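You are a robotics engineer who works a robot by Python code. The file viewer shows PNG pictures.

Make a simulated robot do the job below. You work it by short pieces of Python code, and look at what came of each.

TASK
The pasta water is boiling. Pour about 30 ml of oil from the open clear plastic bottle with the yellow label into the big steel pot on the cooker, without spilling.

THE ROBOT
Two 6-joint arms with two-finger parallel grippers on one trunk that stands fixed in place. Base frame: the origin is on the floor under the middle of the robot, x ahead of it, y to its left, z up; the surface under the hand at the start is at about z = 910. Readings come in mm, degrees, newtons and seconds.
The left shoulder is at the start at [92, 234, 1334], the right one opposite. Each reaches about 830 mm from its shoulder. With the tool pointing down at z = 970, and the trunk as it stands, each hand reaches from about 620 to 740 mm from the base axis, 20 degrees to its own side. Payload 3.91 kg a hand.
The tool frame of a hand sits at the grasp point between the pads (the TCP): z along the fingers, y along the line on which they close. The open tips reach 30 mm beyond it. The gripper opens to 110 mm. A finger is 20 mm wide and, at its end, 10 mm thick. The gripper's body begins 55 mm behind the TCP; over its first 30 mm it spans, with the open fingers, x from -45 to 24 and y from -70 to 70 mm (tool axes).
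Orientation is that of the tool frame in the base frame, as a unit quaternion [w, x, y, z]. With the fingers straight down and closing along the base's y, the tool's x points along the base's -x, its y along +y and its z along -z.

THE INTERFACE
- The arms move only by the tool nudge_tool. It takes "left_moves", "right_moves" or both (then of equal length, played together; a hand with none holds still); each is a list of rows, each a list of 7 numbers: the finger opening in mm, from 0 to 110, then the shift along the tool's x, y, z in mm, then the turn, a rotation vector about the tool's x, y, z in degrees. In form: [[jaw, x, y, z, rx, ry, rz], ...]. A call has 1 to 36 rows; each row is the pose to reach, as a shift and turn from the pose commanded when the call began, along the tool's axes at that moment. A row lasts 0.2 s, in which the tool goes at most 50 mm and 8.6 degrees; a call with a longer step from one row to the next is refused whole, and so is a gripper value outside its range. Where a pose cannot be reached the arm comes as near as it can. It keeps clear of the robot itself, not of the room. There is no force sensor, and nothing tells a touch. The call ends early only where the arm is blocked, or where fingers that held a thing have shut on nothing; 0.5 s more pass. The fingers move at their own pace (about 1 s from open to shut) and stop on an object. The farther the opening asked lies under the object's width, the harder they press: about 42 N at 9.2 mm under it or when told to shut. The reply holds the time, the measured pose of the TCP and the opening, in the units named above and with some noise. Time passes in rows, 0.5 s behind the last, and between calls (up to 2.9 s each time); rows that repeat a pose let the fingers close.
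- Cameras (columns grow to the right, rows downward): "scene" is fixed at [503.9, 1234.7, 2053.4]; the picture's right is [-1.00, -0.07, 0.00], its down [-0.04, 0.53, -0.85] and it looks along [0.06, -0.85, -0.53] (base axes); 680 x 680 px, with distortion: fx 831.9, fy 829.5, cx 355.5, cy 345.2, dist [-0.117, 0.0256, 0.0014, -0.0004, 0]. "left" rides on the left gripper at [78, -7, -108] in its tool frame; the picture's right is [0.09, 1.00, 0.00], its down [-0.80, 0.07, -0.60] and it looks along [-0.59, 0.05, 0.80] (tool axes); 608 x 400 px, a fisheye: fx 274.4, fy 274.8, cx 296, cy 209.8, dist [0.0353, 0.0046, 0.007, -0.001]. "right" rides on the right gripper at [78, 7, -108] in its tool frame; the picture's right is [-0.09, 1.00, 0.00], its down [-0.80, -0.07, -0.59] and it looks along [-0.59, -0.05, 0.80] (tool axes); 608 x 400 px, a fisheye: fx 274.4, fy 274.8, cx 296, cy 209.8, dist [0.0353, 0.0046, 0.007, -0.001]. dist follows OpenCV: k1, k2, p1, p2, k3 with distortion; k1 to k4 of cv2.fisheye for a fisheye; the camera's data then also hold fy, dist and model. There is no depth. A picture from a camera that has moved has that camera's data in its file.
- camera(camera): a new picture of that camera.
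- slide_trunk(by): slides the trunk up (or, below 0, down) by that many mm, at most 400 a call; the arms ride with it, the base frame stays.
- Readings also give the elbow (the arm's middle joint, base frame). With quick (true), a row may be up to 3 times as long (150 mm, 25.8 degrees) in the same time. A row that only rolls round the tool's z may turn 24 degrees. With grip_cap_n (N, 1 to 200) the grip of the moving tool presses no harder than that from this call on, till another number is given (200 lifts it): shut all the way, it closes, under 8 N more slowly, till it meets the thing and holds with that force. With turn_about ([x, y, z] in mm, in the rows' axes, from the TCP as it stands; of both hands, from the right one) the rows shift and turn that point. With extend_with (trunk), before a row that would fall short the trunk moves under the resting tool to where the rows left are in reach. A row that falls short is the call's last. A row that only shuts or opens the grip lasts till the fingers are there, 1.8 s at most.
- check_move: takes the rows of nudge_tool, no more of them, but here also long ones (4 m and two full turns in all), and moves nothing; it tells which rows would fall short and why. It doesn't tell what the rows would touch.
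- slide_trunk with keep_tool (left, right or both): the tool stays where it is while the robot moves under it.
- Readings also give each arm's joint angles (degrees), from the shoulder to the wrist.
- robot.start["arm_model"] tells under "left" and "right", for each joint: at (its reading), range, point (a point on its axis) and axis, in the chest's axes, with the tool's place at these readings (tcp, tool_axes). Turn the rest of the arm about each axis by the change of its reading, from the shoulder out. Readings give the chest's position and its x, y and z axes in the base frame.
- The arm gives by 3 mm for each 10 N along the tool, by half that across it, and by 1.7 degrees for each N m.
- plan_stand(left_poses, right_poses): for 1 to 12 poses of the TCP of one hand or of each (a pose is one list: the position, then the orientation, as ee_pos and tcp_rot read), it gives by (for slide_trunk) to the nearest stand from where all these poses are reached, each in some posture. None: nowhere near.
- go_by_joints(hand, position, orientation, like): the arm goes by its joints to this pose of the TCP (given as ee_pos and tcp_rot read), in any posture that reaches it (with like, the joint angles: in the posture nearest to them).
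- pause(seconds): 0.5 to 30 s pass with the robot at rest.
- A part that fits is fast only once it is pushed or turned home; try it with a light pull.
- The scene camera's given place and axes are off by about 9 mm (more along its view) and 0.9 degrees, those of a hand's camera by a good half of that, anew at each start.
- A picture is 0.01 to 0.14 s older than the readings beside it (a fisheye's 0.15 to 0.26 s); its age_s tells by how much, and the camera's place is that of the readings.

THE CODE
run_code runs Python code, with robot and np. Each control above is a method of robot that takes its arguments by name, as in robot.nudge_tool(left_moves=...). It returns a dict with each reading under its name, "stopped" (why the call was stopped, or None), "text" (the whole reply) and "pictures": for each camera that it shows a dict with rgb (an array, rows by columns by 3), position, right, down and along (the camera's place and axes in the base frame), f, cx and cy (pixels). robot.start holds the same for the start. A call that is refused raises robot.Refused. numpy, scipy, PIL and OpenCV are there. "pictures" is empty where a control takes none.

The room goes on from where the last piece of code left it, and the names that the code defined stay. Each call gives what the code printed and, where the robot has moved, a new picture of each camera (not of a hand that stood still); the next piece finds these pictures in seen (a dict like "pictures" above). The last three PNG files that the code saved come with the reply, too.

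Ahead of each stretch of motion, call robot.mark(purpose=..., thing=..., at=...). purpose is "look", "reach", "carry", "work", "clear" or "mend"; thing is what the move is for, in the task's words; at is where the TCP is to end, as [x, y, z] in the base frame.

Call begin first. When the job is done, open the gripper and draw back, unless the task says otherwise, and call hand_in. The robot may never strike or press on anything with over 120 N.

Request:
begin()

```text
The code runs in /workdir/runs/start0.
time: 0.0
left_ee_pos: [640.7, 234.1, 982.6]
left_tcp_rot: [-0.001, 0.0, 1.0, 0.0]
left_opening: 110.0
left_joint angles: [45.8, 9.9, 0.0, 62.9, 11.8, -107.5, 6.8]
left_elbow: [356.9, 265.9, 1104.2]
right_ee_pos: [254.0, -352.1, 1383.2]
right_tcp_rot: [-0.001, 0.0, 1.0, 0.0]
right_opening: 110.0
right_joint angles: [42.5, 118.6, 0.0, 130.4, -40.5, 103.1, -133.5]
right_elbow: [49.5, -543.1, 1492.3]
trunk travel left (down, up): [-824.0, 116.0]
chest position: [5.8, -1.3, 1329.7]
chest axes: [[1.0, 0.0, -0.0035], [0.0, 1.0, 0.0012], [0.0035, -0.0012, 1.0]]
at 0 s; pictures: scene, right, left
```

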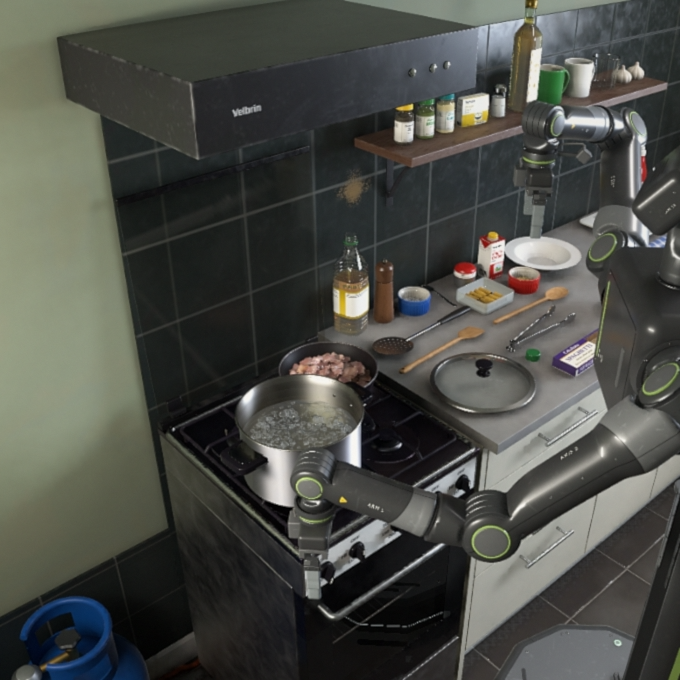

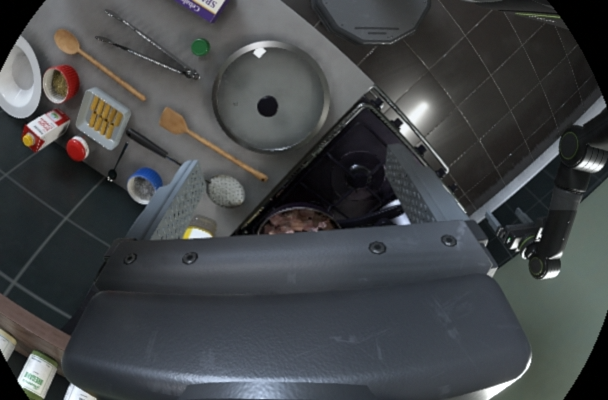

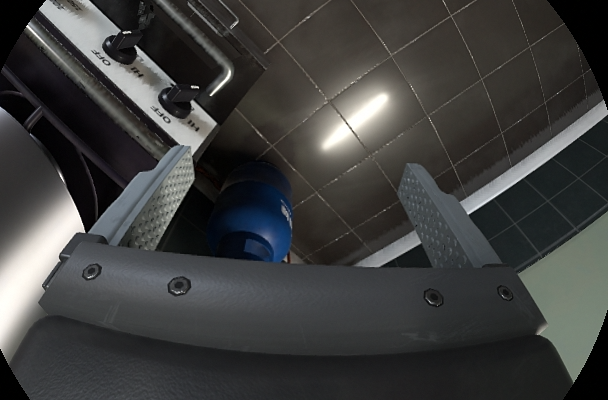

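```python
import cv2, json
from PIL import Image
print({k:(v if k!='pictures' else None) for k,v in robot.start.items()})
P0=robot.start['pictures']
for k,p in P0.items():
    print(k,{a:b for a,b in p.items() if a!='rgb'})
def crop(p,box,s,name):
    im=Image.fromarray(p['rgb']).crop(box); im=im.resize((im.width*s,im.height*s),Image.BICUBIC); im.save(name)
crop(P0['scene'],(200,200,480,530),4,'a.png')
crop(P0['right'],(0,0,608,400),2,'b.png')
crop(P0['scene'],(300,220,440,360),7,'c.png')
```

```text
{'stopped': None, 'text': 'time: 0.0\nleft_ee_pos: [640.7, 234.1, 982.6]\nleft_tcp_rot: [-0.001, 0.0, 1.0, 0.0]\nleft_opening: 110.0\nleft_joint angles: [45.8, 9.9, 0.0, 62.9, 11.8, -107.5, 6.8]\nleft_elbow: [356.9, 265.9, 1104.2]\nright_ee_pos: [254.0, -352.1, 1383.2]\nright_tcp_rot: [-0.001, 0.0, 1.0, 0.0]\nright_opening: 110.0\nright_joint angles: [42.5, 118.6, 0.0, 130.4, -40.5, 103.1, -133.5]\nright_elbow: [49.5, -543.1, 1492.3]\ntrunk travel left (down, up): [-824.0, 116.0]\nchest position: [5.8, -1.3, 1329.7]\nchest axes: [[1.0, 0.0, -0.0035], [0.0, 1.0, 0.0012], [0.0035, -0.0012, 1.0]]', 'time': 0.0, 'left_ee_pos': [640.7, 234.1, 982.6], 'left_tcp_rot': [-0.001, 0.0, 1.0, 0.0], 'left_opening': 110.0, 'left_joint angles': [45.8, 9.9, 0.0, 62.9, 11.8, -107.5, 6.8], 'left_elbow': [356.9, 265.9, 1104.2], 'right_ee_pos': [254.0, -352.1, 1383.2], 'right_tcp_rot': [-0.001, 0.0, 1.0, 0.0], 'right_opening': 110.0, 'right_joint angles': [42.5, 118.6, 0.0, 130.4, -40.5, 103.1, -133.5], 'right_elbow': [49.5, -543.1, 1492.3], 'trunk travel left (down, up)': [-824.0, 116.0], 'chest position': [5.8, -1.3, 1329.7], 'chest axes': [[1.0, 0.0, -0.0035], [0.0, 1.0, 0.0012], [0.0035, -0.0012, 1.0]], 'pictures': None, 'arm_model': {'left': {'at': [45.76, 9.94, 0.0, 62.92, 11.8, -107.47,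 6.81], 'range': [[-66.0, 170.0], [-23.0, 147.0], [0.0, 0.0], [2.0, 144.0], [-164.0, 164.0], [-115.0, 115.0], [-172.0, 172.0]], 'point': [[75.4, 166.5, 0.3], [87.8, 235.2, 5.3], [163.1, 245.5, -67.2], [352.6, 265.8, -222.4], [446.7, 258.6, -212.7], [633.1, 236.4, -152.3], [633.5, 236.3, -207.3]], 'axis': [[0.0009, -0.9692, -0.2463], [0.6952, -0.1764, 0.6968], [0.0, 0.0, 0.0], [-0.0541, -0.9795, -0.1941], [-0.9453, 0.1128, -0.306], [-0.1187, -0.9929, 0.0006], [-0.0059, 0.0013, 1.0]], 'slides': [False, False, False, False, False, False, False], 'tcp': [634.3, 236.1, -342.3], 'tool_axes': [[-1.0, 0.0001, -0.0059], [0.0002, 1.0, -0.0013], [0.0059, -0.0013, -1.0]]}, 'right': {'at': [42.51, 118.64, 0.0, 130.44, -40.51, 103.12, -133.5], 'range': [[-66.0, 170.0], [-23.0, 147.0], [0.0, 0.0], [2.0, 144.0], [-164.0, 164.0], [-115.0, 115.0], [-172.0, 172.0]], 'point': [[75.4, -163.5, 0.6], [87.1, -232.3, 5.2], [69.4, -326.1, 48.9], [42.8, -541.6, 164.2], [111.8, -487.4, 200.4], [243.7, -347.9, 245.7], [244.0, -348.0, 190.7]], 'axis': [[-0.0009, -0.9686, 0.2485], [-0.7348, -0.1679, -0.6571], [0.0, 0.0, 0.0], [-0.6569, 0.4171, 0.6281], [0.6686, 0.7072, 0.2298], [-0.7257, 0.6879, -0.0055], [0.0059, -0.0018, -1.0]], 'slides': [False, False, False, False, False, False, False], 'tcp': [244.8, -348.3, 55.7], 'tool_axes': [[-1.0, -0.0006, -0.0059], [-0.0006, 1.0, -0.0018], [0.0059, -0.0018, -1.0]]}}}
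scene {'position': array([ 503.9, 1234.7, 2053.4]), 'right': array([-0.9973, -0.0741,  0.    ]), 'down': array([-0.0391,  0.5264, -0.8494]), 'along': array([ 0.0629, -0.847 , -0.5278]), 'f': 831.9, 'cx': 355.5, 'cy': 345.2, 'fy': 829.5, 'dist': array([-0.117 ,  0.0256,  0.0014, -0.0004,  0.    ]), 'model': 'radial', 'age_s': 0.07}
right {'position': array([ 176.3, -343.9, 1490.6]), 'right': array([ 8.800e-02,  9.961e-01, -5.000e-04]), 'down': array([ 0.8011, -0.0705,  0.5943]), 'along': array([ 0.592 , -0.0527, -0.8042]), 'f': 274.4, 'cx': 296.0, 'cy': 209.8, 'fy': 274.8, 'dist': array([ 0.0353,  0.0046,  0.007 , -0.001 ]), 'model': 'fisheye', 'age_s': 0.176}
left {'position': array([ 563.4,  227.3, 1089.7]), 'right': array([-0.0882,  0.9961,  0.002 ]), 'down': array([0.8012, 0.0698, 0.5944]), 'along': array([ 0.5919,  0.0541, -0.8042]), 'f': 274.4, 'cx': 296.0, 'cy': 209.8, 'fy': 274.8, 'dist': array([ 0.0353,  0.0046,  0.007 , -0.001 ]), 'model': 'fisheye', 'age_s': 0.211}
at 0 s; pictures: a.png, b.png, c.png
```

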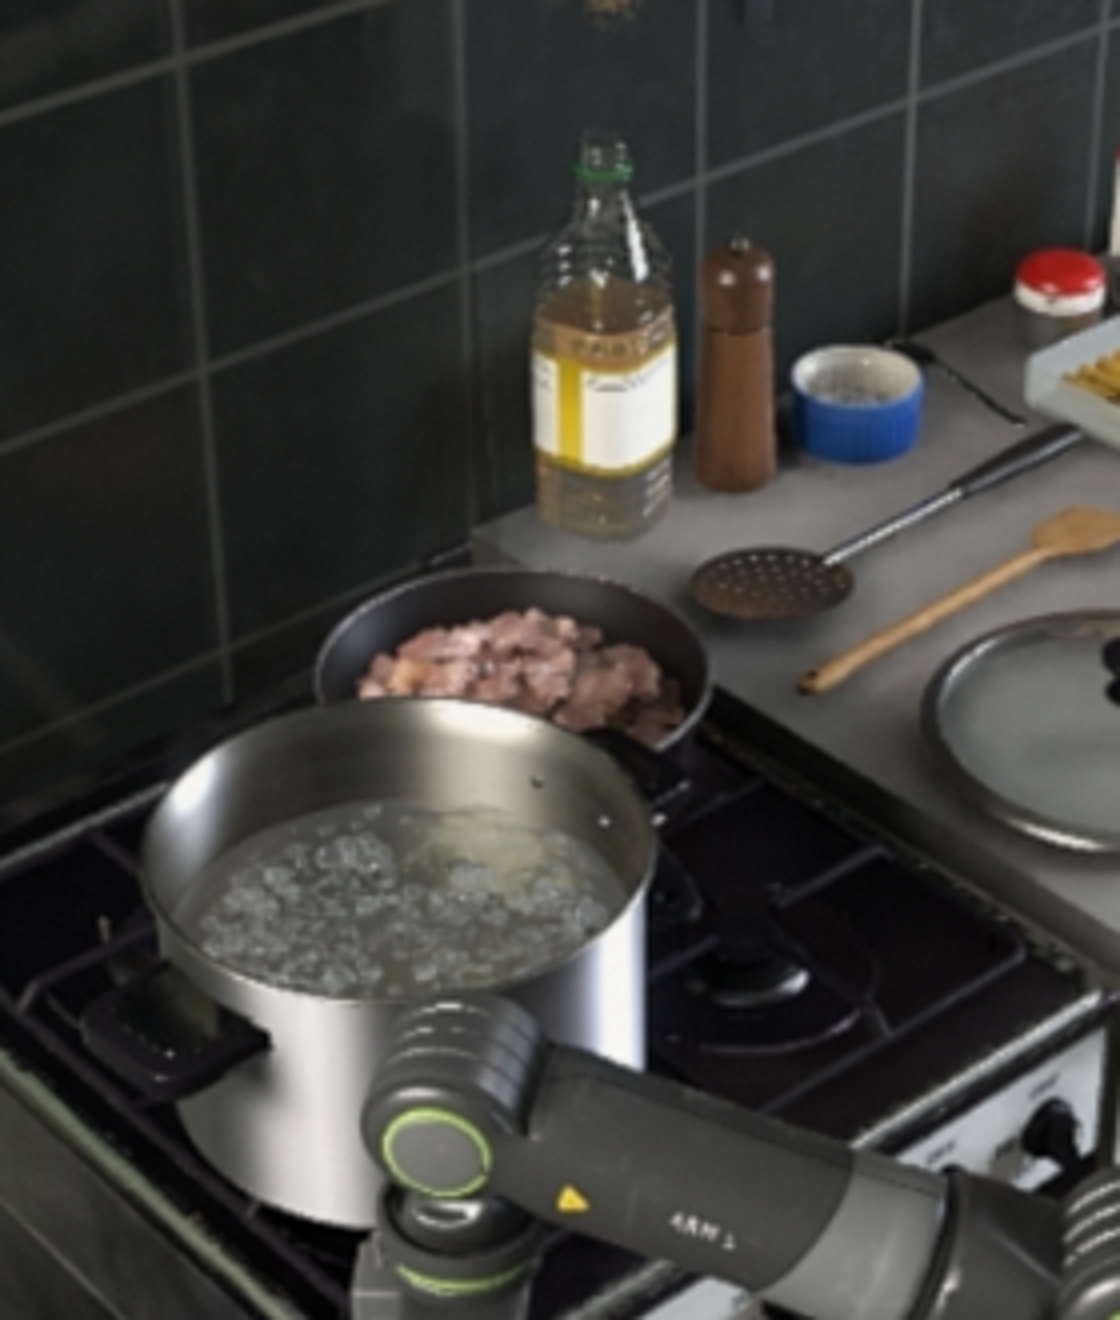

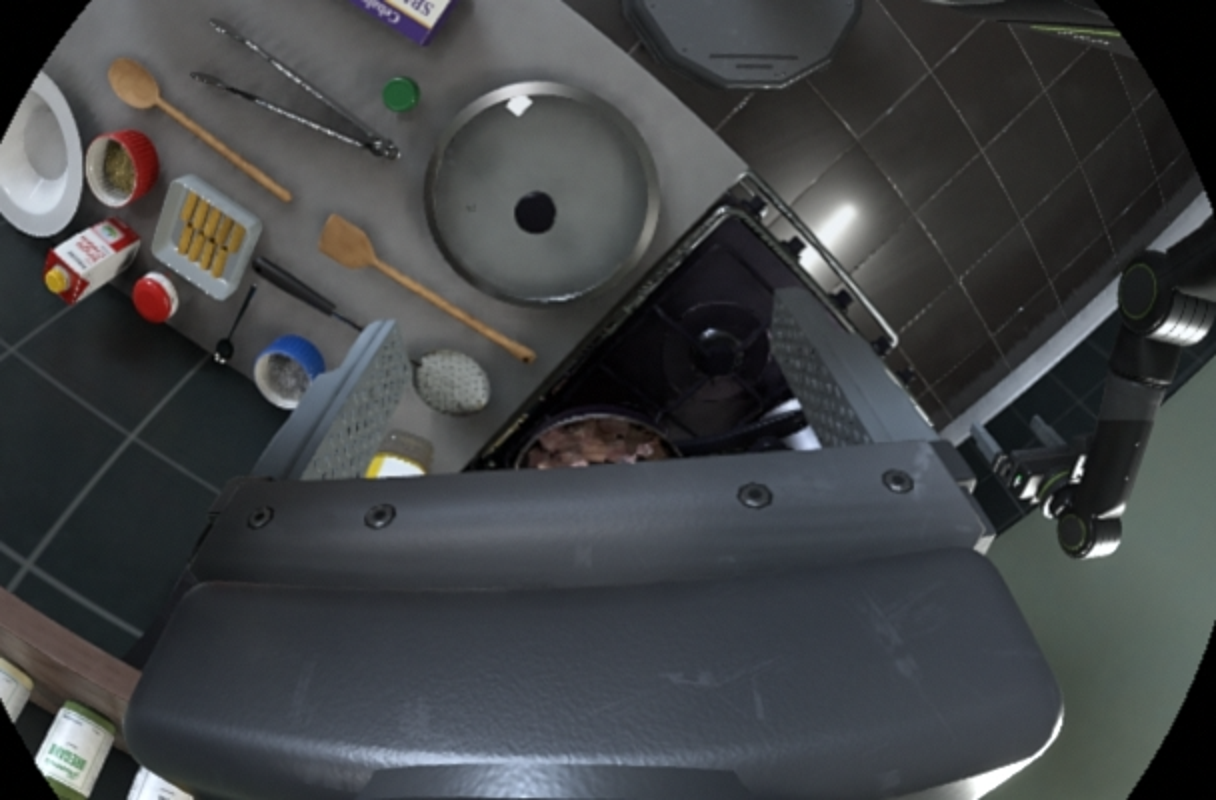

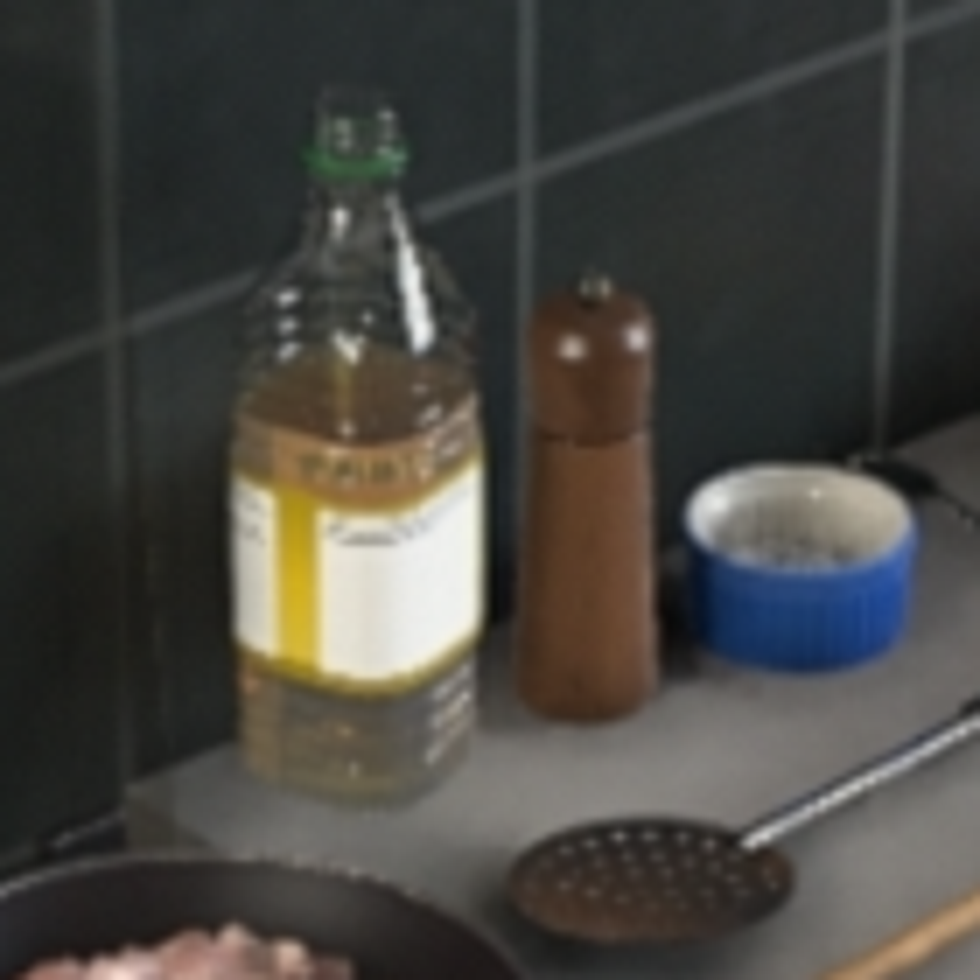

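```python
from scipy.spatial.transform import Rotation as Rot, Slerp
from scipy.optimize import least_squares
np.set_printoptions(precision=3,suppress=True,linewidth=160)
def Kof(p): return np.array([[p['f'],0,p['cx']],[0,p['fy'],p['cy']],[0,0,1.]])
def Rof(p): return np.stack([p['right'],p['down'],p['along']],1)
def ray(p,uv):
    uv=np.array(uv,float).reshape(-1,1,2)
    if p['model']=='fisheye': n=cv2.fisheye.undistortPoints(uv,Kof(p),np.array(p['dist'],float))
    else: n=cv2.undistortPoints(uv,Kof(p),np.array(p['dist'],float))
    n=n.reshape(-1,2); d=np.c_[n,np.ones(len(n))]@Rof(p).T
    d/=np.linalg.norm(d,axis=1)[:,None]
    return d if len(d)>1 else d[0]
def proj(p,X):
    X=np.array(X,float).reshape(-1,3); c=(X-p['position'])@np.linalg.inv(Rof(p)).T
    D=np.array(p['dist'],float)
    if p['model']=='fisheye':
        r=np.hypot(c[:,0],c[:,1]); th=np.arctan2(r,c[:,2]); td=th*(1+D[0]*th**2+D[1]*th**4+D[2]*th**6+D[3]*th**8)
        u=np.c_[p['f']*td*c[:,0]/r+p['cx'],p['fy']*td*c[:,1]/r+p['cy']]
    else:
        u=cv2.projectPoints(c,np.zeros(3),np.zeros(3),Kof(p),D)[0].reshape(-1,2)
    return u if len(u)>1 else u[0]
def onz(p,uv,z):
    d=ray(p,uv); return p['position']+d*((z-p['position'][2])/d[...,2])[...,None]
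def tri(obs):
    A=np.zeros((3,3));b=np.zeros(3)
    for p,uv in obs:
        d=ray(p,uv);M=np.eye(3)-np.outer(d,d);A+=M;b+=M@p['position']
    X=np.linalg.solve(A,b)
    return X,[np.linalg.norm(np.cross(ray(p,uv),X-p['position'])) for p,uv in obs]
def avg(cam,n=6):
    ps=[robot.camera(camera=cam)['pictures'][cam] for i in range(n)]
    p=dict(ps[-1]); p['rgb']=np.mean([q['rgb'] for q in ps],0).round().astype(np.uint8)
    for k in ['position','right','down','along']: p[k]=np.mean([q[k] for q in ps],0)
    return p
S0=avg('scene');R0=avg('right',4);L0=avg('left',3)
pts={'cap':((533.5,353.5),(200,46.5)),'knob':((484.5,363),(267.5,106)),'redlid':((465,268),(76,148.5)),'milkcap':((493,235.5),(28.5,140)),'salt':((414,293),(141,189)),'skim':((392.5,346),(226,191)),'spat':((402,371),(265,179)),'corner':((499,446),(374,85)),'spoonend':((495,322),(145,99.5))}
for k,(a,b) in pts.items(): print(k,tri([(S0,a),(R0,b)]))
for k,a in {'bottle':(351,328),'mill':(384,317),'backcorner':(318,333),'frontcorner':(499,446),'front2':(598,383),'back2':(440,281)}.items(): print(k,onz(S0,a,910))
print(proj(S0,[[640.7,234.1+55,952.6],[640.7,234.1-55,952.6],[254,-352+55,1353],[254,-352-55,1353]]))
def crop(p,box,s,name,gam=1.0,pts=None,grid=0):
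    a=(255*(p['rgb']/255.)**gam).astype(np.uint8)
    im=Image.fromarray(a).crop(box); im=np.array(im.resize((im.width*s,im.height*s),Image.BICUBIC))
    if grid:
        for u in range((box[0]//grid+1)*grid,box[2],grid):
            x=int((u-box[0]+.5)*s); cv2.line(im,(x,0),(x,8),(255,255,0),1); cv2.putText(im,str(u),(x-12,20),0,.4,(255,255,0))
        for v in range((box[1]//grid+1)*grid,box[3],grid):
            y=int((v-box[1]+.5)*s); cv2.line(im,(0,y),(8,y),(255,255,0),1); cv2.putText(im,str(v),(10,y+4),0,.4,(255,255,0))
    if pts is not None:
        for u,v in np.array(pts).reshape(-1,2):
            if np.isfinite(u+v): cv2.circle(im,(int(round((u-box[0]+.5)*s-.5)),int(round((v-box[1]+.5)*s-.5))),1,(255,0,0),-1)
    Image.fromarray(im).save(name)
crop(S0,(315,225,405,345),10,'a.png',.7,grid=10)
crop(S0,(150,320,500,630),3,'b.png',.6,grid=20)
crop(S0,(40,0,680,300),2,'c.png',.7,grid=20)
```

```text
cap (array([ 183.788, -528.351,  949.436]), [np.float64(7.401782722987486), np.float64(7.401782722987484)])
knob (array([ 313.995, -411.261,  988.241]), [np.float64(9.576515361503523), np.float64(9.576515361503496)])
redlid (array([ 336.956, -906.413,  981.096]), [np.float64(16.783950147177226), np.float64(16.783950147177194)])
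milkcap (array([ 262.154, -957.25 , 1063.766]), [np.float64(15.005304253248495), np.float64(15.005304253248358)])
salt (array([ 481.804, -769.732,  966.052]), [np.float64(16.348079973086055), np.float64(16.348079973085948)])
skim (array([ 532.586, -555.826,  928.589]), [np.float64(13.970402538208939), np.float64(13.970402538208877)])
spat (array([ 506.96 , -451.135,  925.955]), [np.float64(11.210238401589544), np.float64(11.210238401589546)])
corner (array([ 294.589, -192.81 ,  919.265]), [np.float64(3.362456488169965), np.float64(3.362456488169914)])
spoonend (array([ 267.333, -679.811,  945.27 ]), [np.float64(9.724427369555452), np.float64(9.724427369555476)])
bottle [ 658.777 -687.12   910.   ]
mill [ 572.766 -753.308  910.   ]
backcorner [ 744.522 -654.479  910.   ]
frontcorner [ 296.06  -205.843  910.   ]
front2 [  34.535 -469.208  910.   ]
back2 [ 415.78  -981.792  910.   ]
[[316.161 600.246]
 [323.042 552.926]
 [536.733 244.819]
 [530.809 222.942]]
at 0 s; pictures: a.png, b.png, c.png
```

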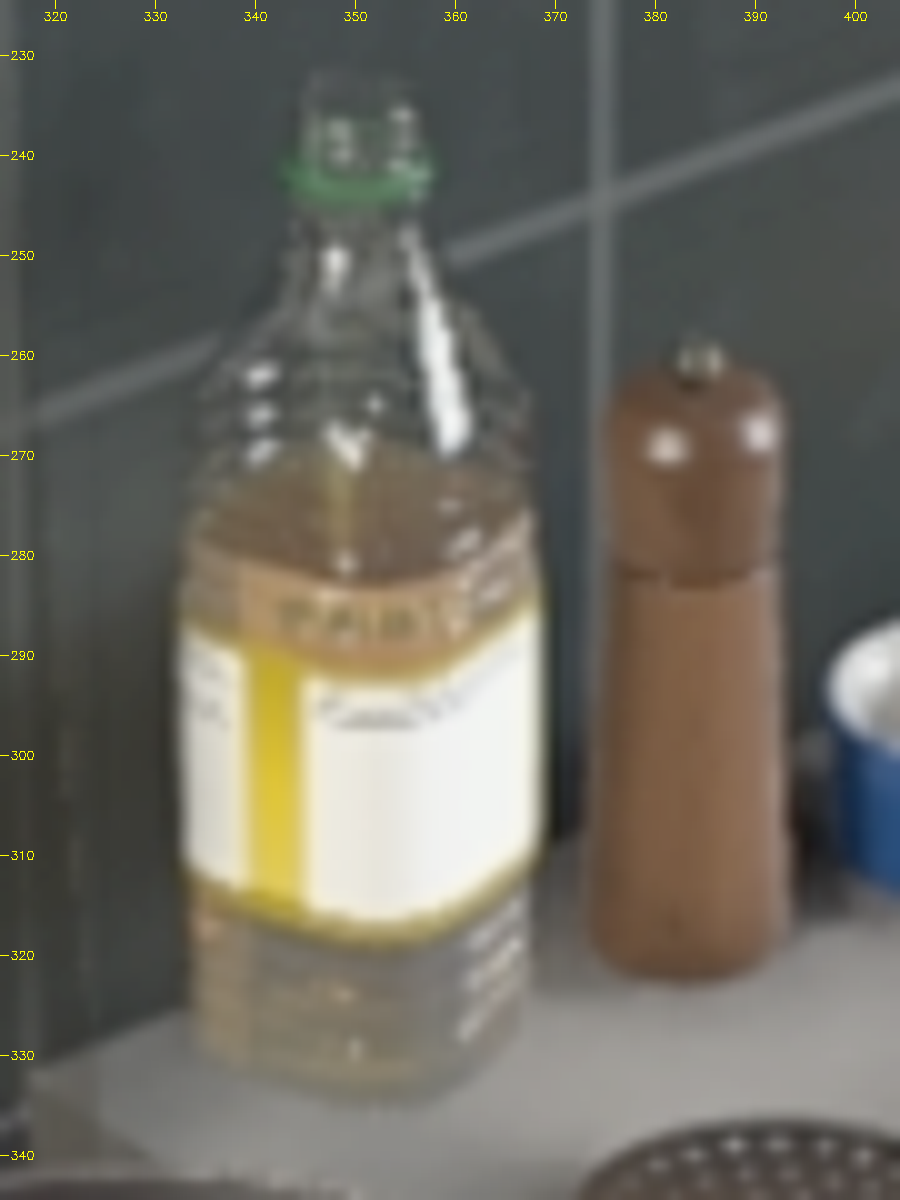

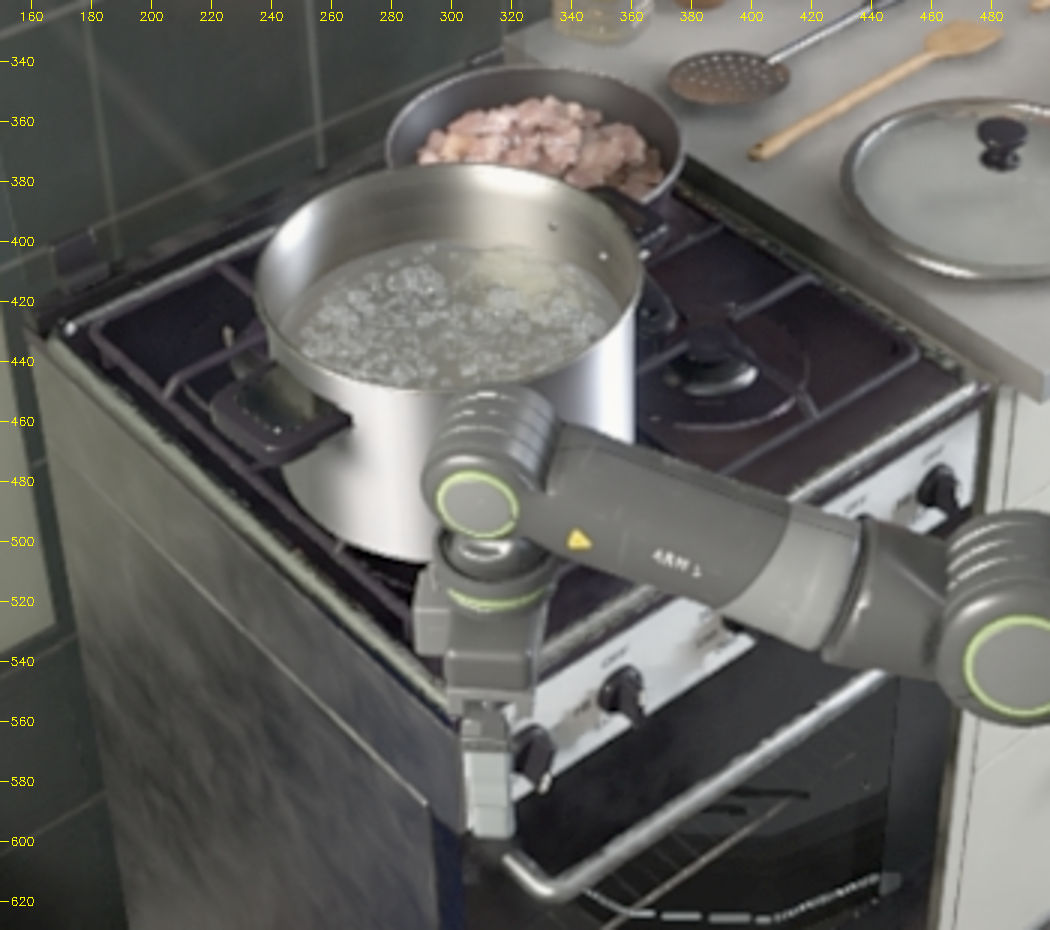

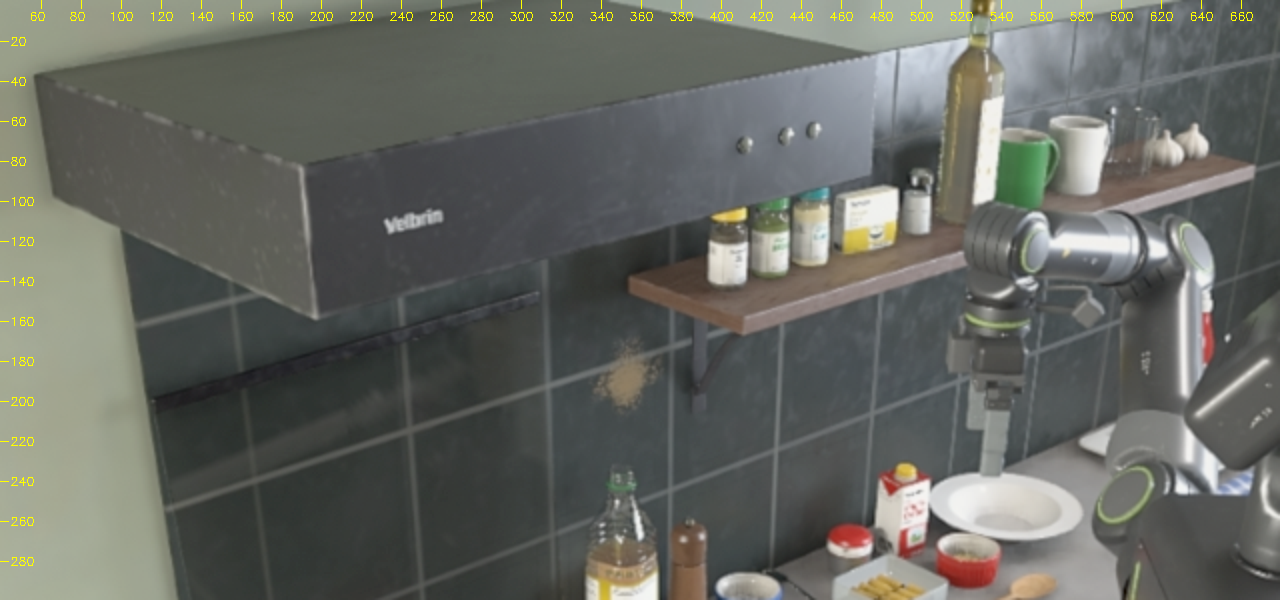

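```python
crop(S0,(360,200,610,460),5,'a.png',.8,grid=10)
crop(R0,(10,0,400,260),4,'b.png',.8,grid=10)
crop(L0,(0,0,304,260),4,'c.png',.7,grid=10)
```

```text
at 0 s; pictures: a.png, b.png, c.png
```

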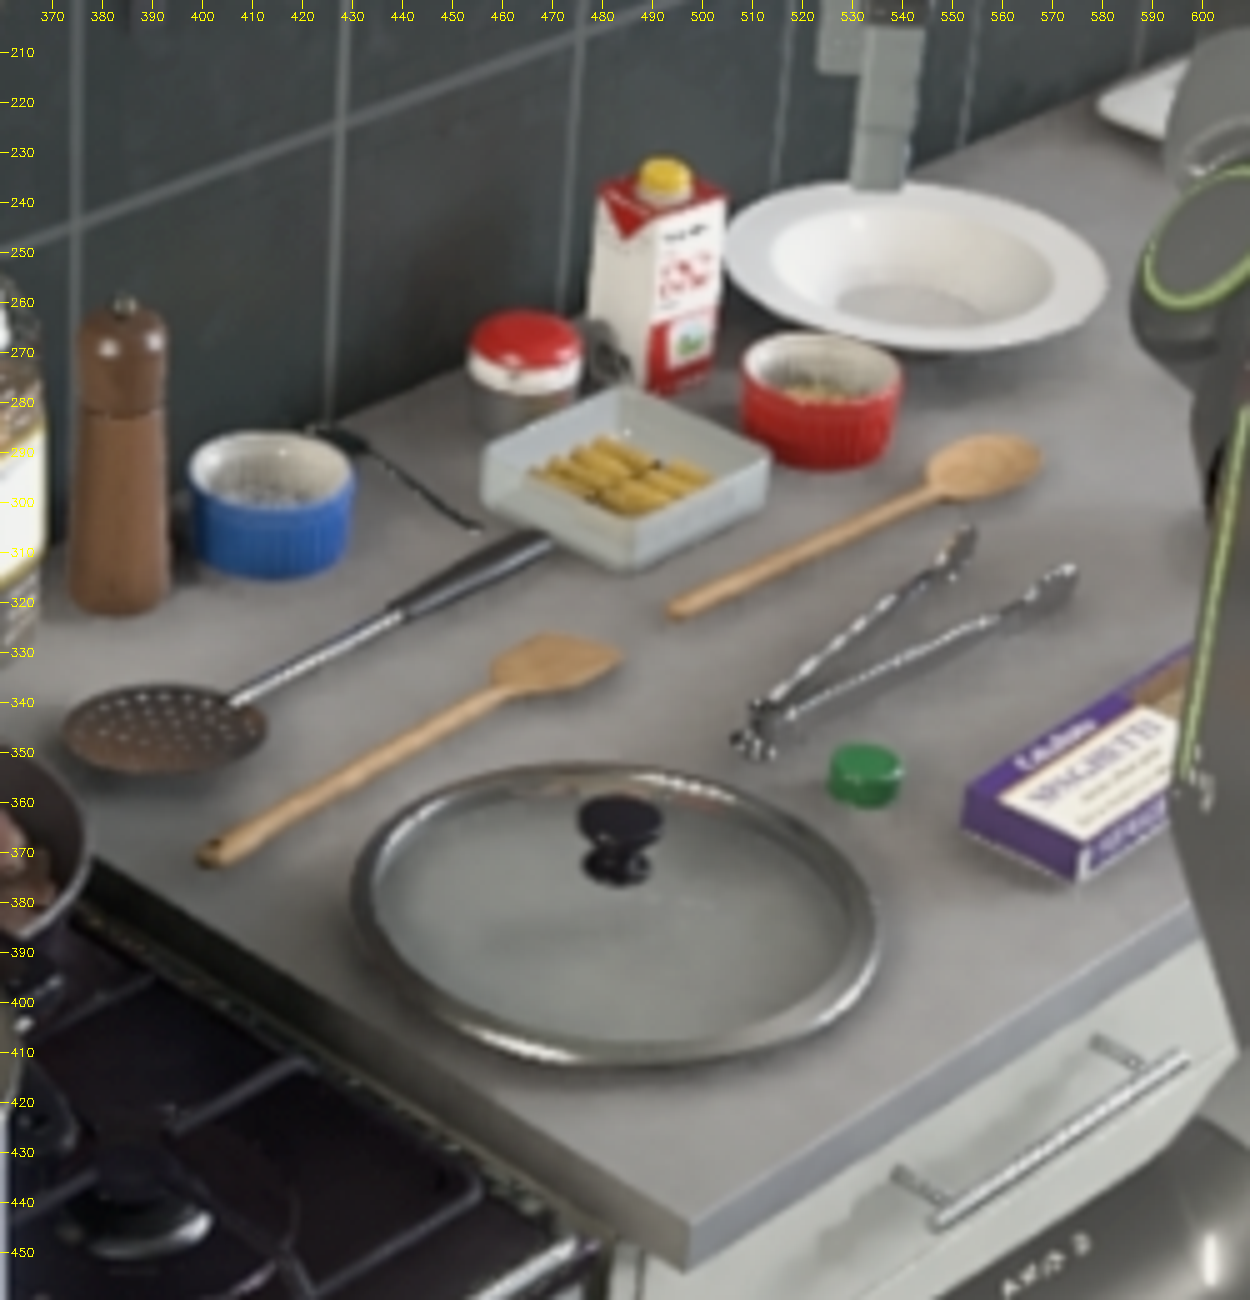

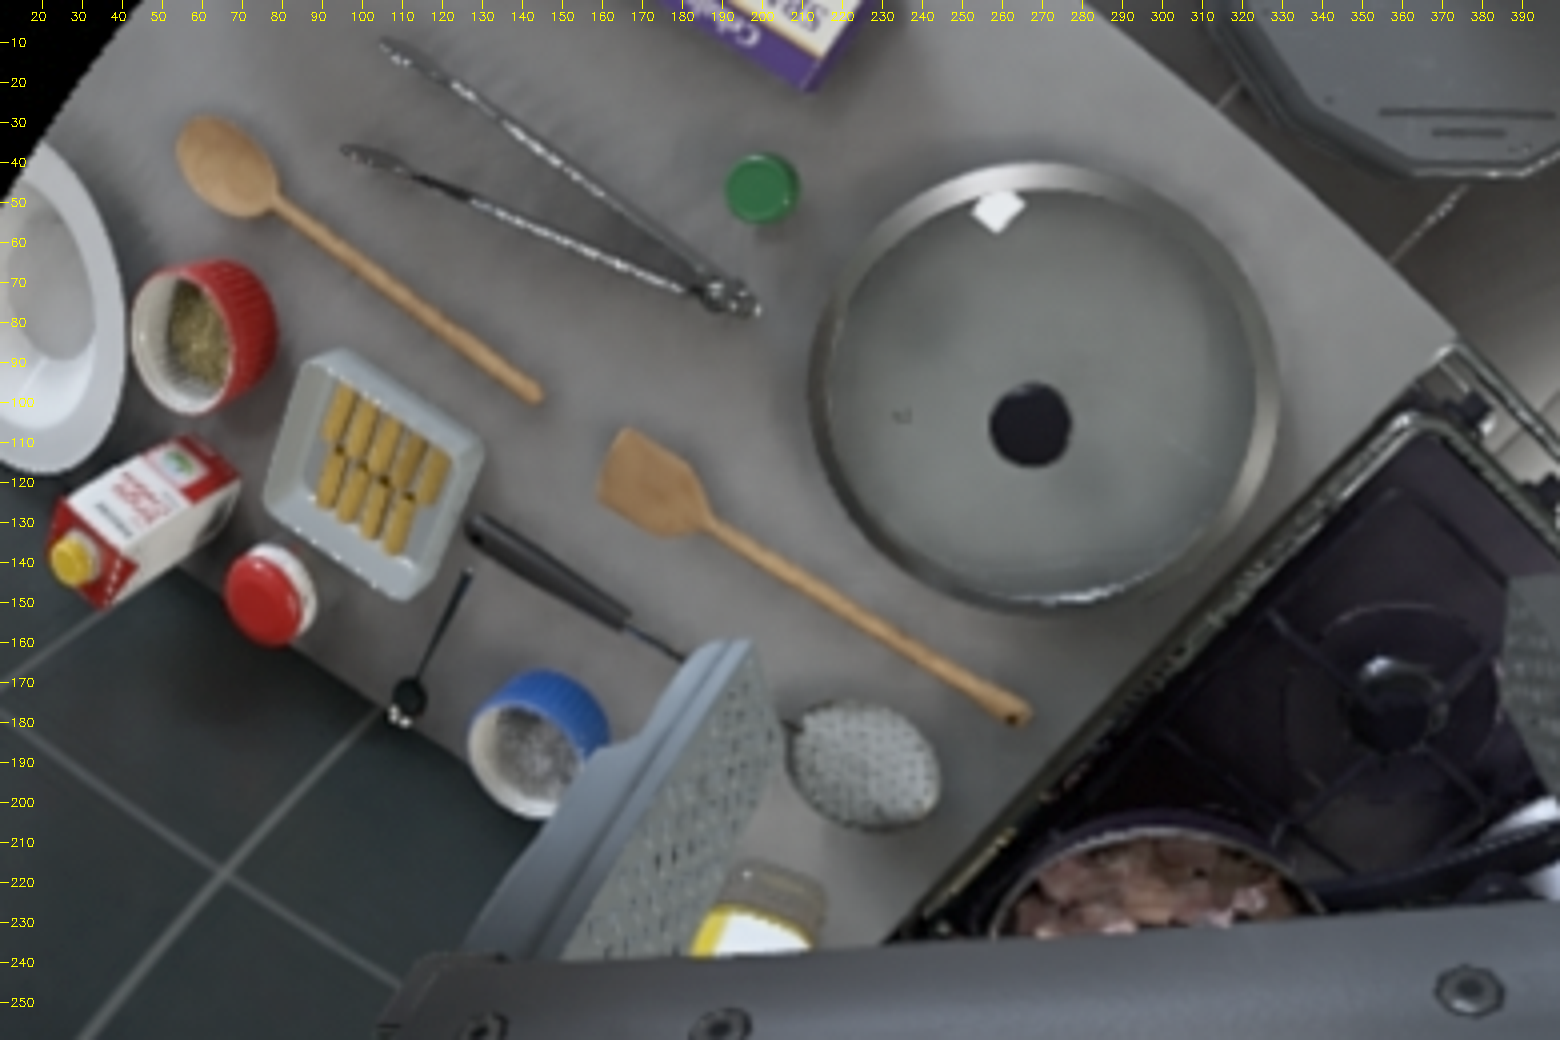

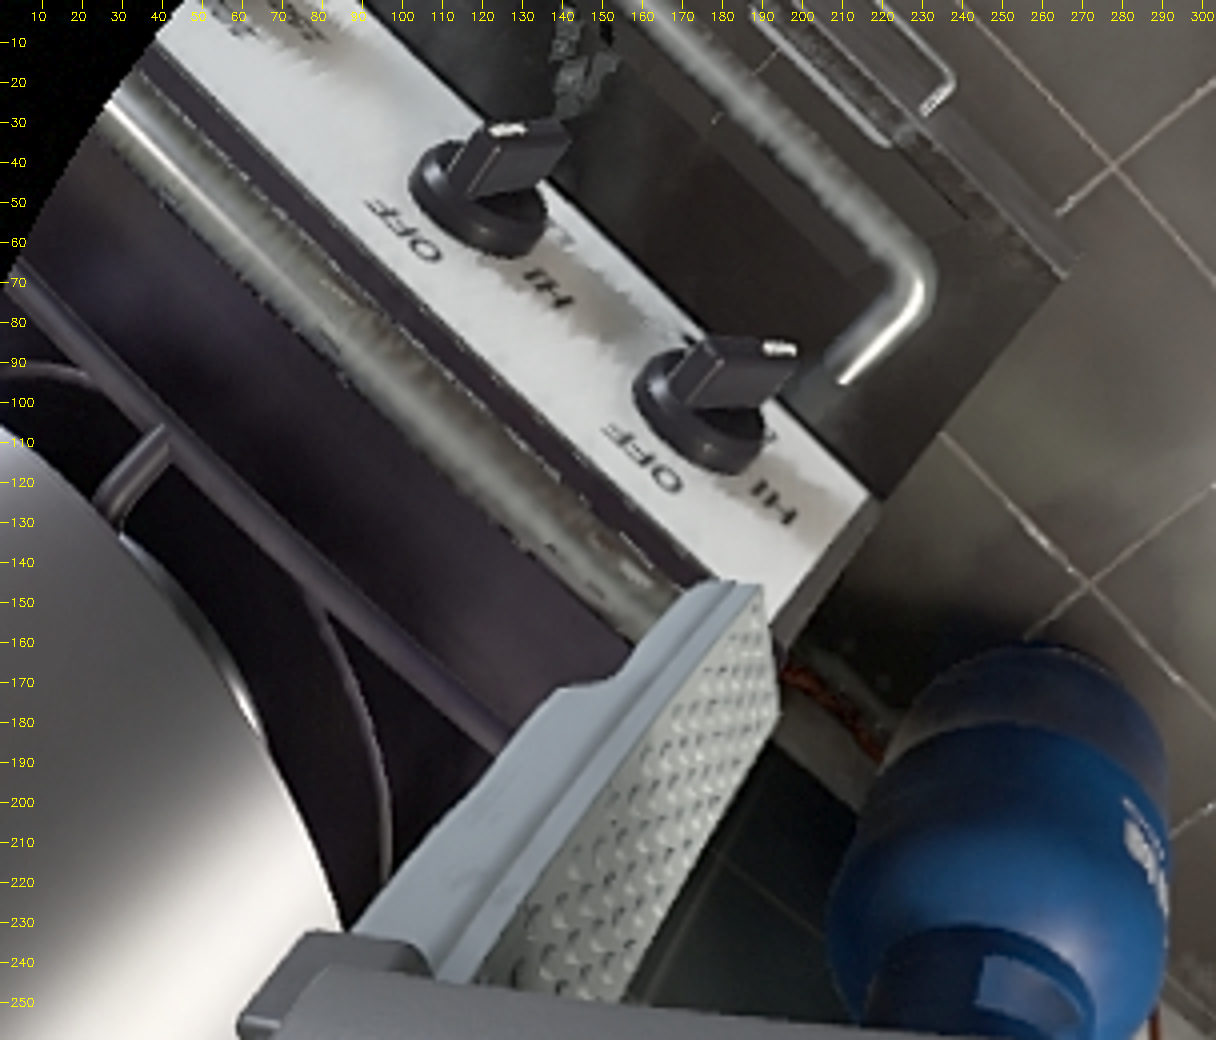

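```python
def cs(x,y,box=(360,200),s=5): return (box[0]+x/s-.5,box[1]+y/s-.5)
def cr(x,y): return cs(x,y,(10,0),4)
LM={'cap':(cs(866,763),cr(759,188),15),'knob':(cs(621,817),cr(1030,425),None),'redlid':(cs(525,335),cr(262,603),None),'milkcap':(cs(666,170),cr(70,562),None),
'salt':(cs(272,468),cr(531,757),None),'red':(cs(822,368),cr(182,345),None),'skim':(cs(166,728),cr(864,767),None),'spat':(cs(213,845),cr(1013,717),10),'corner':(cs(692,1225),cr(1456,336),0),
'spoonend':(cs(670,611),cr(541,398),5),'tile':(cs(340,123),cr(224,875),None),'tsp':(cs(480,530),cr(470,570),2),'pasta':(cs(657,465),cr(362,466),None),'skh':(cs(398,612),cr(628,624),None),'box':(cs(968,790),cr(810,91),None)}
del LM['pasta']
def adj(p,x):  # x: shift(cam frame), rotvec(deg, cam frame)
    q=dict(p); R=Rof(p); U,_,V=np.linalg.svd(R); R=U@V
    q['position']=p['position']+R@x[:3]; R=R@Rot.from_rotvec(x[3:6],degrees=True).as_matrix()
    q['right'],q['down'],q['along']=R.T; return q
def q2R(q): return Rot.from_quat([q[1],q[2],q[3],q[0]]).as_matrix()
def R2q(R): x=Rot.from_matrix(R).as_quat(); return [float(x[3]),float(x[0]),float(x[1]),float(x[2])]
st=robot.start
Rd=q2R(st['right_tcp_rot']); pr=np.array(st['right_ee_pos']); pl=np.array(st['left_ee_pos'])
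print('tips R',proj(R0,pr+np.array([[10,-55,30],[-10,-55,30],[10,55,30],[-10,55,30]])@Rd.T))
print('tips L',proj(L0,pl+np.array([[10,-55,30],[-10,-55,30],[10,55,30],[-10,55,30]])@Rd.T))
known=[(pl+Rd@[0,63,30],(312.8,598.3)),(pr+Rd@[0,63,30],cs(877,190)),(pr+Rd@[0,-55,30],(528,213.8))]
names=list(LM)
X0=np.array([tri([(S0,LM[k][0]),(R0,LM[k][1])])[0] for k in names])
def res(x):
    s=adj(S0,x[:6]);r=adj(R0,x[6:12]);zc=x[12];X=x[13:].reshape(-1,3)
    o=[x[:3]/[6,6,9],x[3:6]/.6,x[6:9]/3.5,x[9:12]/.35,[(zc-910)/8]]
    for k,Xi in zip(names,X):
        o+=[(proj(s,Xi)-LM[k][0])/.6,(proj(r,Xi)-LM[k][1])/.6]
        if LM[k][2] is not None:o.append([(Xi[2]-zc-LM[k][2])/3])
    for Xk,uv in known:o.append((proj(s,Xk)-uv)/1.0)
    return np.concatenate(o)
sol=least_squares(res,np.r_[np.zeros(12),910,X0.ravel()]);x=sol.x
print(x[:13],sol.cost);print(dict(zip(names,x[13:].reshape(-1,3).round(0).tolist())))
cS=x[:6].copy();cR=x[6:12].copy();zc=x[12]
S=adj(S0,cS)
for Xk,uv in known: print(proj(S,Xk)-uv)
for k,a in {'bottle':(350.5,325),'mill':(383.3,316.5),'backcorner':(317.5,332),'frontcorner':cs(692,1225),'front2':cs(1190,900),'back2':cs(440,378),'back3':cs(1100,92)}.items(): print(k,onz(S,a,zc))
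crop(S0,(220,360,380,520),7,'a.png',.8,grid=10)
crop(R0,(160,120,440,260),5,'b.png',.8,grid=10,pts=proj(adj(R0,cR),pr+np.array([[10,-55,30],[-10,-55,30],[10,55,30],[-10,55,30]])@Rd.T))
```

```text
tips R [[198.883 170.493]
 [207.53  198.541]
 [389.053 155.339]
 [386.105 185.31 ]]
tips L [[199.979 154.89 ]
 [203.095 184.932]
 [390.849 169.822]
 [382.291 198.035]]
[ -0.485  -0.376  10.966  -0.544   0.264   0.218  -0.87    3.285  -1.846  -0.277   0.026  -0.218 906.392] 6.780202462832781
{'cap': [181.0, -541.0, 922.0], 'knob': [315.0, -414.0, 968.0], 'redlid': [339.0, -925.0, 962.0], 'milkcap': [259.0, -987.0, 1040.0], 'salt': [482.0, -768.0, 954.0], 'red': [168.0, -919.0, 951.0], 'skim': [533.0, -557.0, 918.0], 'spat': [507.0, -456.0, 916.0], 'corner': [294.0, -190.0, 906.0], 'spoonend': [268.0, -701.0, 913.0], 'tile': [451.0, -915.0, 1097.0], 'tsp': [365.0, -793.0, 907.0], 'skh': [414.0, -686.0, 916.0], 'box': [138.0, -503.0, 933.0]}
[ 0.129 -0.298]
[-0.378 -0.084]
[-0.032 -0.067]
bottle [ 648.733 -668.707  906.392]
mill [ 563.35  -719.393  906.392]
backcorner [ 732.63  -627.229  906.392]
frontcorner [ 293.829 -188.913  906.392]
front2 [  31.919 -453.506  906.392]
back2 [ 383.122 -975.298  906.392]
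back3 [  -82.497 -1436.794   906.392]
at 0 s; pictures: a.png, b.png
```

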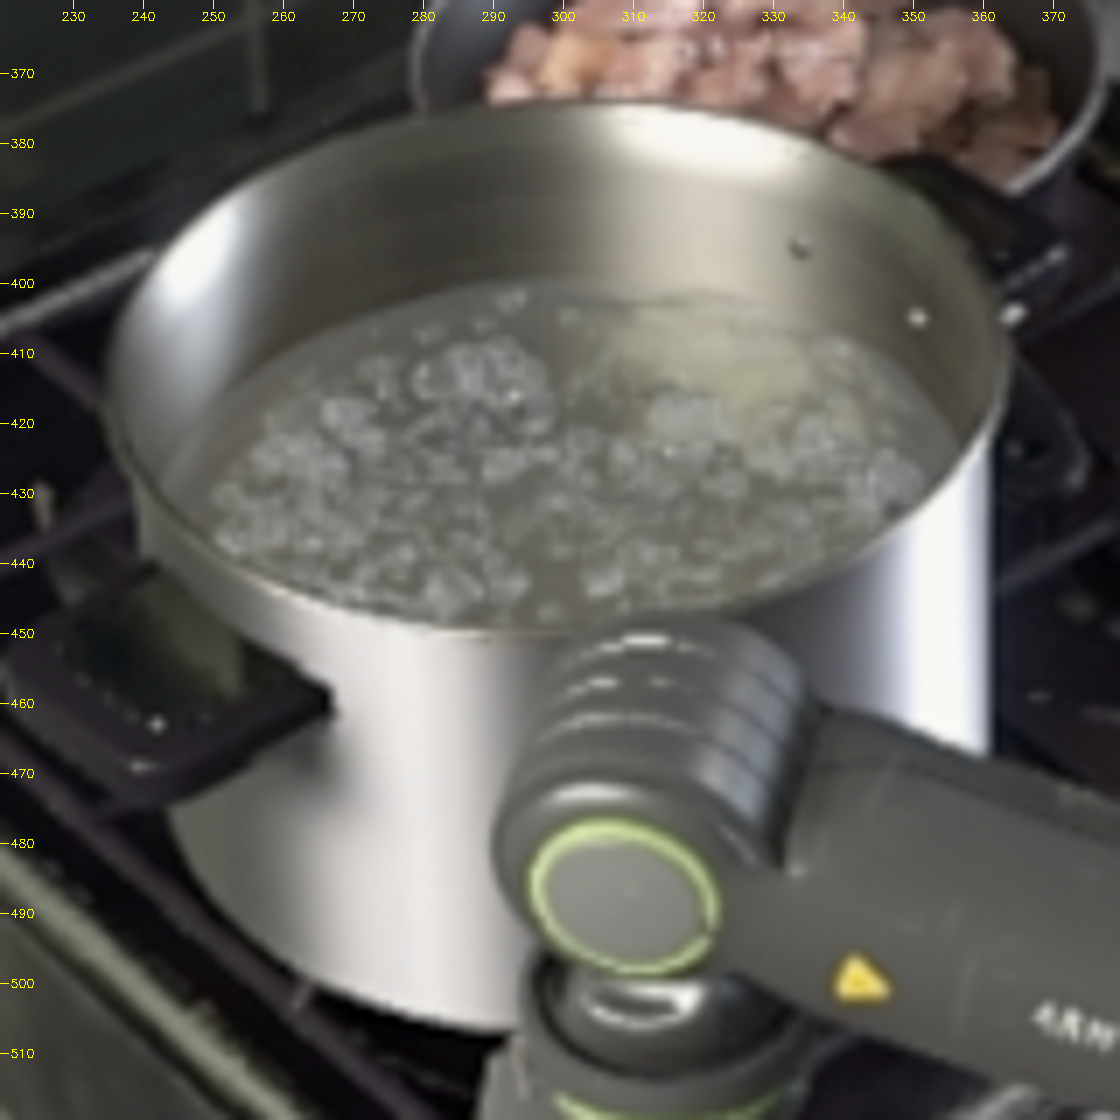

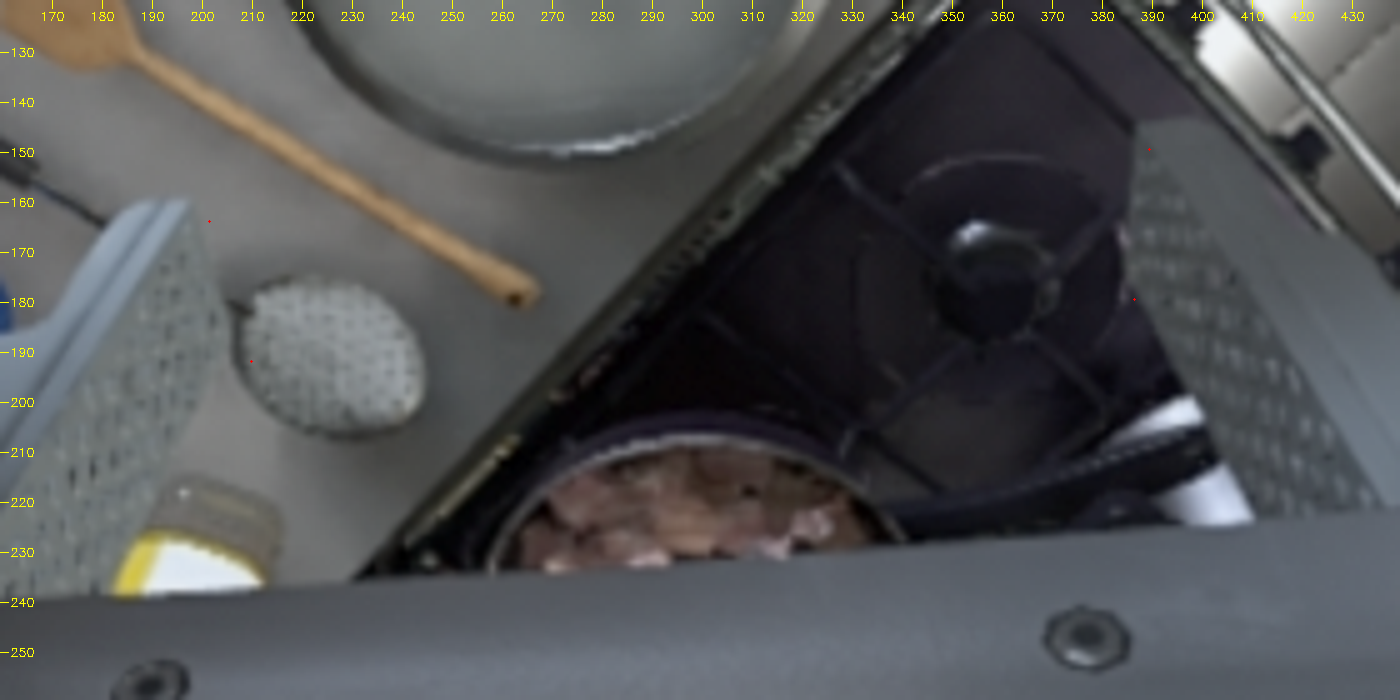

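```python
rim=[cs(x,y,(220,360),7) for x,y in [(106,385),(125,315),(200,215),(300,152),(430,114),(600,100),(760,120),(880,175),(965,250),(1008,350),(985,440),(920,515),(850,560),(500,634),(400,627),(290,595),(200,545),(140,480)]]
bot=[cs(x,y,(220,360),7) for x,y in [(170,820),(200,890),(260,955),(330,995),(420,1022),(510,1030)]]
botL=[cs(x,y,(0,0),4) for x,y in [(0,425),(60,475),(120,535),(190,620),(250,715),(300,815),(340,920)]]
def rp(x):
    cx,cy,r,zt,zb=x
    f=lambda P,rr:np.hypot(P[:,0]-cx,P[:,1]-cy)-rr
    return np.r_[f(onz(S,rim,zt),r),f(onz(S,bot,zb+5),r-4),f(onz(L0,botL,zb+5),r-4)/3]
s=least_squares(rp,[680,-50,120,1080,920]);print(s.x,s.fun)
for zb in (900,920,940):
    s2=least_squares(lambda y:rp(np.r_[y,zb])[:24],s.x[:4]);print(zb,s2.x,s2.cost)
U=np.array([1,1,0])/2**.5;N=np.array([1,-1,0])/2**.5
def onplane(p,uv,n,d):
    r=ray(p,uv);return p['position']+r*((d-p['position']@n)/(r@n))[...,None]
def unz(X):X=np.array(X);return np.stack([X@U,X@N,X[...,2]],-1)
print('hood back', unz(onplane(S,(66,97),N,961)),unz(onplane(S,(57,37),N,961)))
hb=onplane(S,(66,97),N,961)
print('hood front',unz(onz(S,(198,158),hb[2])),unz(onz(S,(475,87),hb[2])))
sb=onplane(S,(354,145),N,961);print('shelf',unz(sb),unz(onz(S,(411,166),sb[2])),'bracket',unz(onplane(S,(389,205),N,961)))
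print('cooker',[unz(onz(S,a,900)) for a in [(163,432),(480,449)]], unz(onplane(S,(480,449),U,78)))
print('knob',tri([(S,(331,580)),(L0,(194.5,86.5))]),tri([(S,(363,553)),(L0,(126.5,32))]))
print('burner',tri([(S,(386,436)),(adj(R0,cR),(356,179))]))
crop(S0,(325,225,380,340),12,'a.png',.7,grid=5)
crop(R0,(170,200,235,245),16,'b.png',.8,grid=5)
```

```text
[ 699.178  -31.221  121.574 1098.716  952.182] [ 0.207 -1.051  0.233  1.434  0.003 -0.58   0.726 -1.359 -1.248  0.869  0.988  0.464 -0.435 -1.197  0.464  0.345  0.203 -0.575 -0.911 -0.061  1.385  1.554
  0.705 -1.309  1.982  1.528  1.097  0.423 -0.826 -2.461 -4.313]
900 [ 708.424  -90.995  127.295 1053.566] 10.245550326998716
920 [ 704.86   -67.873  125.063 1071.032] 9.853982253830749
940 [ 701.297  -44.752  122.83  1088.498] 9.47474492176667
hood back [ 641.467  961.    1639.976] [ 640.027  961.    1748.06 ]
hood front [ 639.673  506.976 1639.976] [  46.913  503.996 1639.976]
shelf [ -53.193  961.    1387.713] [ -54.78   765.771 1387.713] bracket [-174.037  961.    1197.275]
cooker [array([595.212, 864.2  , 900.   ]), array([108.557, 361.751, 900.   ])] [ 78.   385.62 868.54]
knob (array([625.877, 124.831, 803.38 ]), [np.float64(3.1991525220955164), np.float64(3.1991525220954724)]) (array([565.022,  60.155, 818.131]), [np.float64(5.7297461958530365), np.float64(5.729746195852909)])
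burner (array([ 538.362, -222.182,  892.079]), [np.float64(1.4792737990169889), np.float64(1.4792737990171587)])
at 0 s; pictures: a.png, b.png
```

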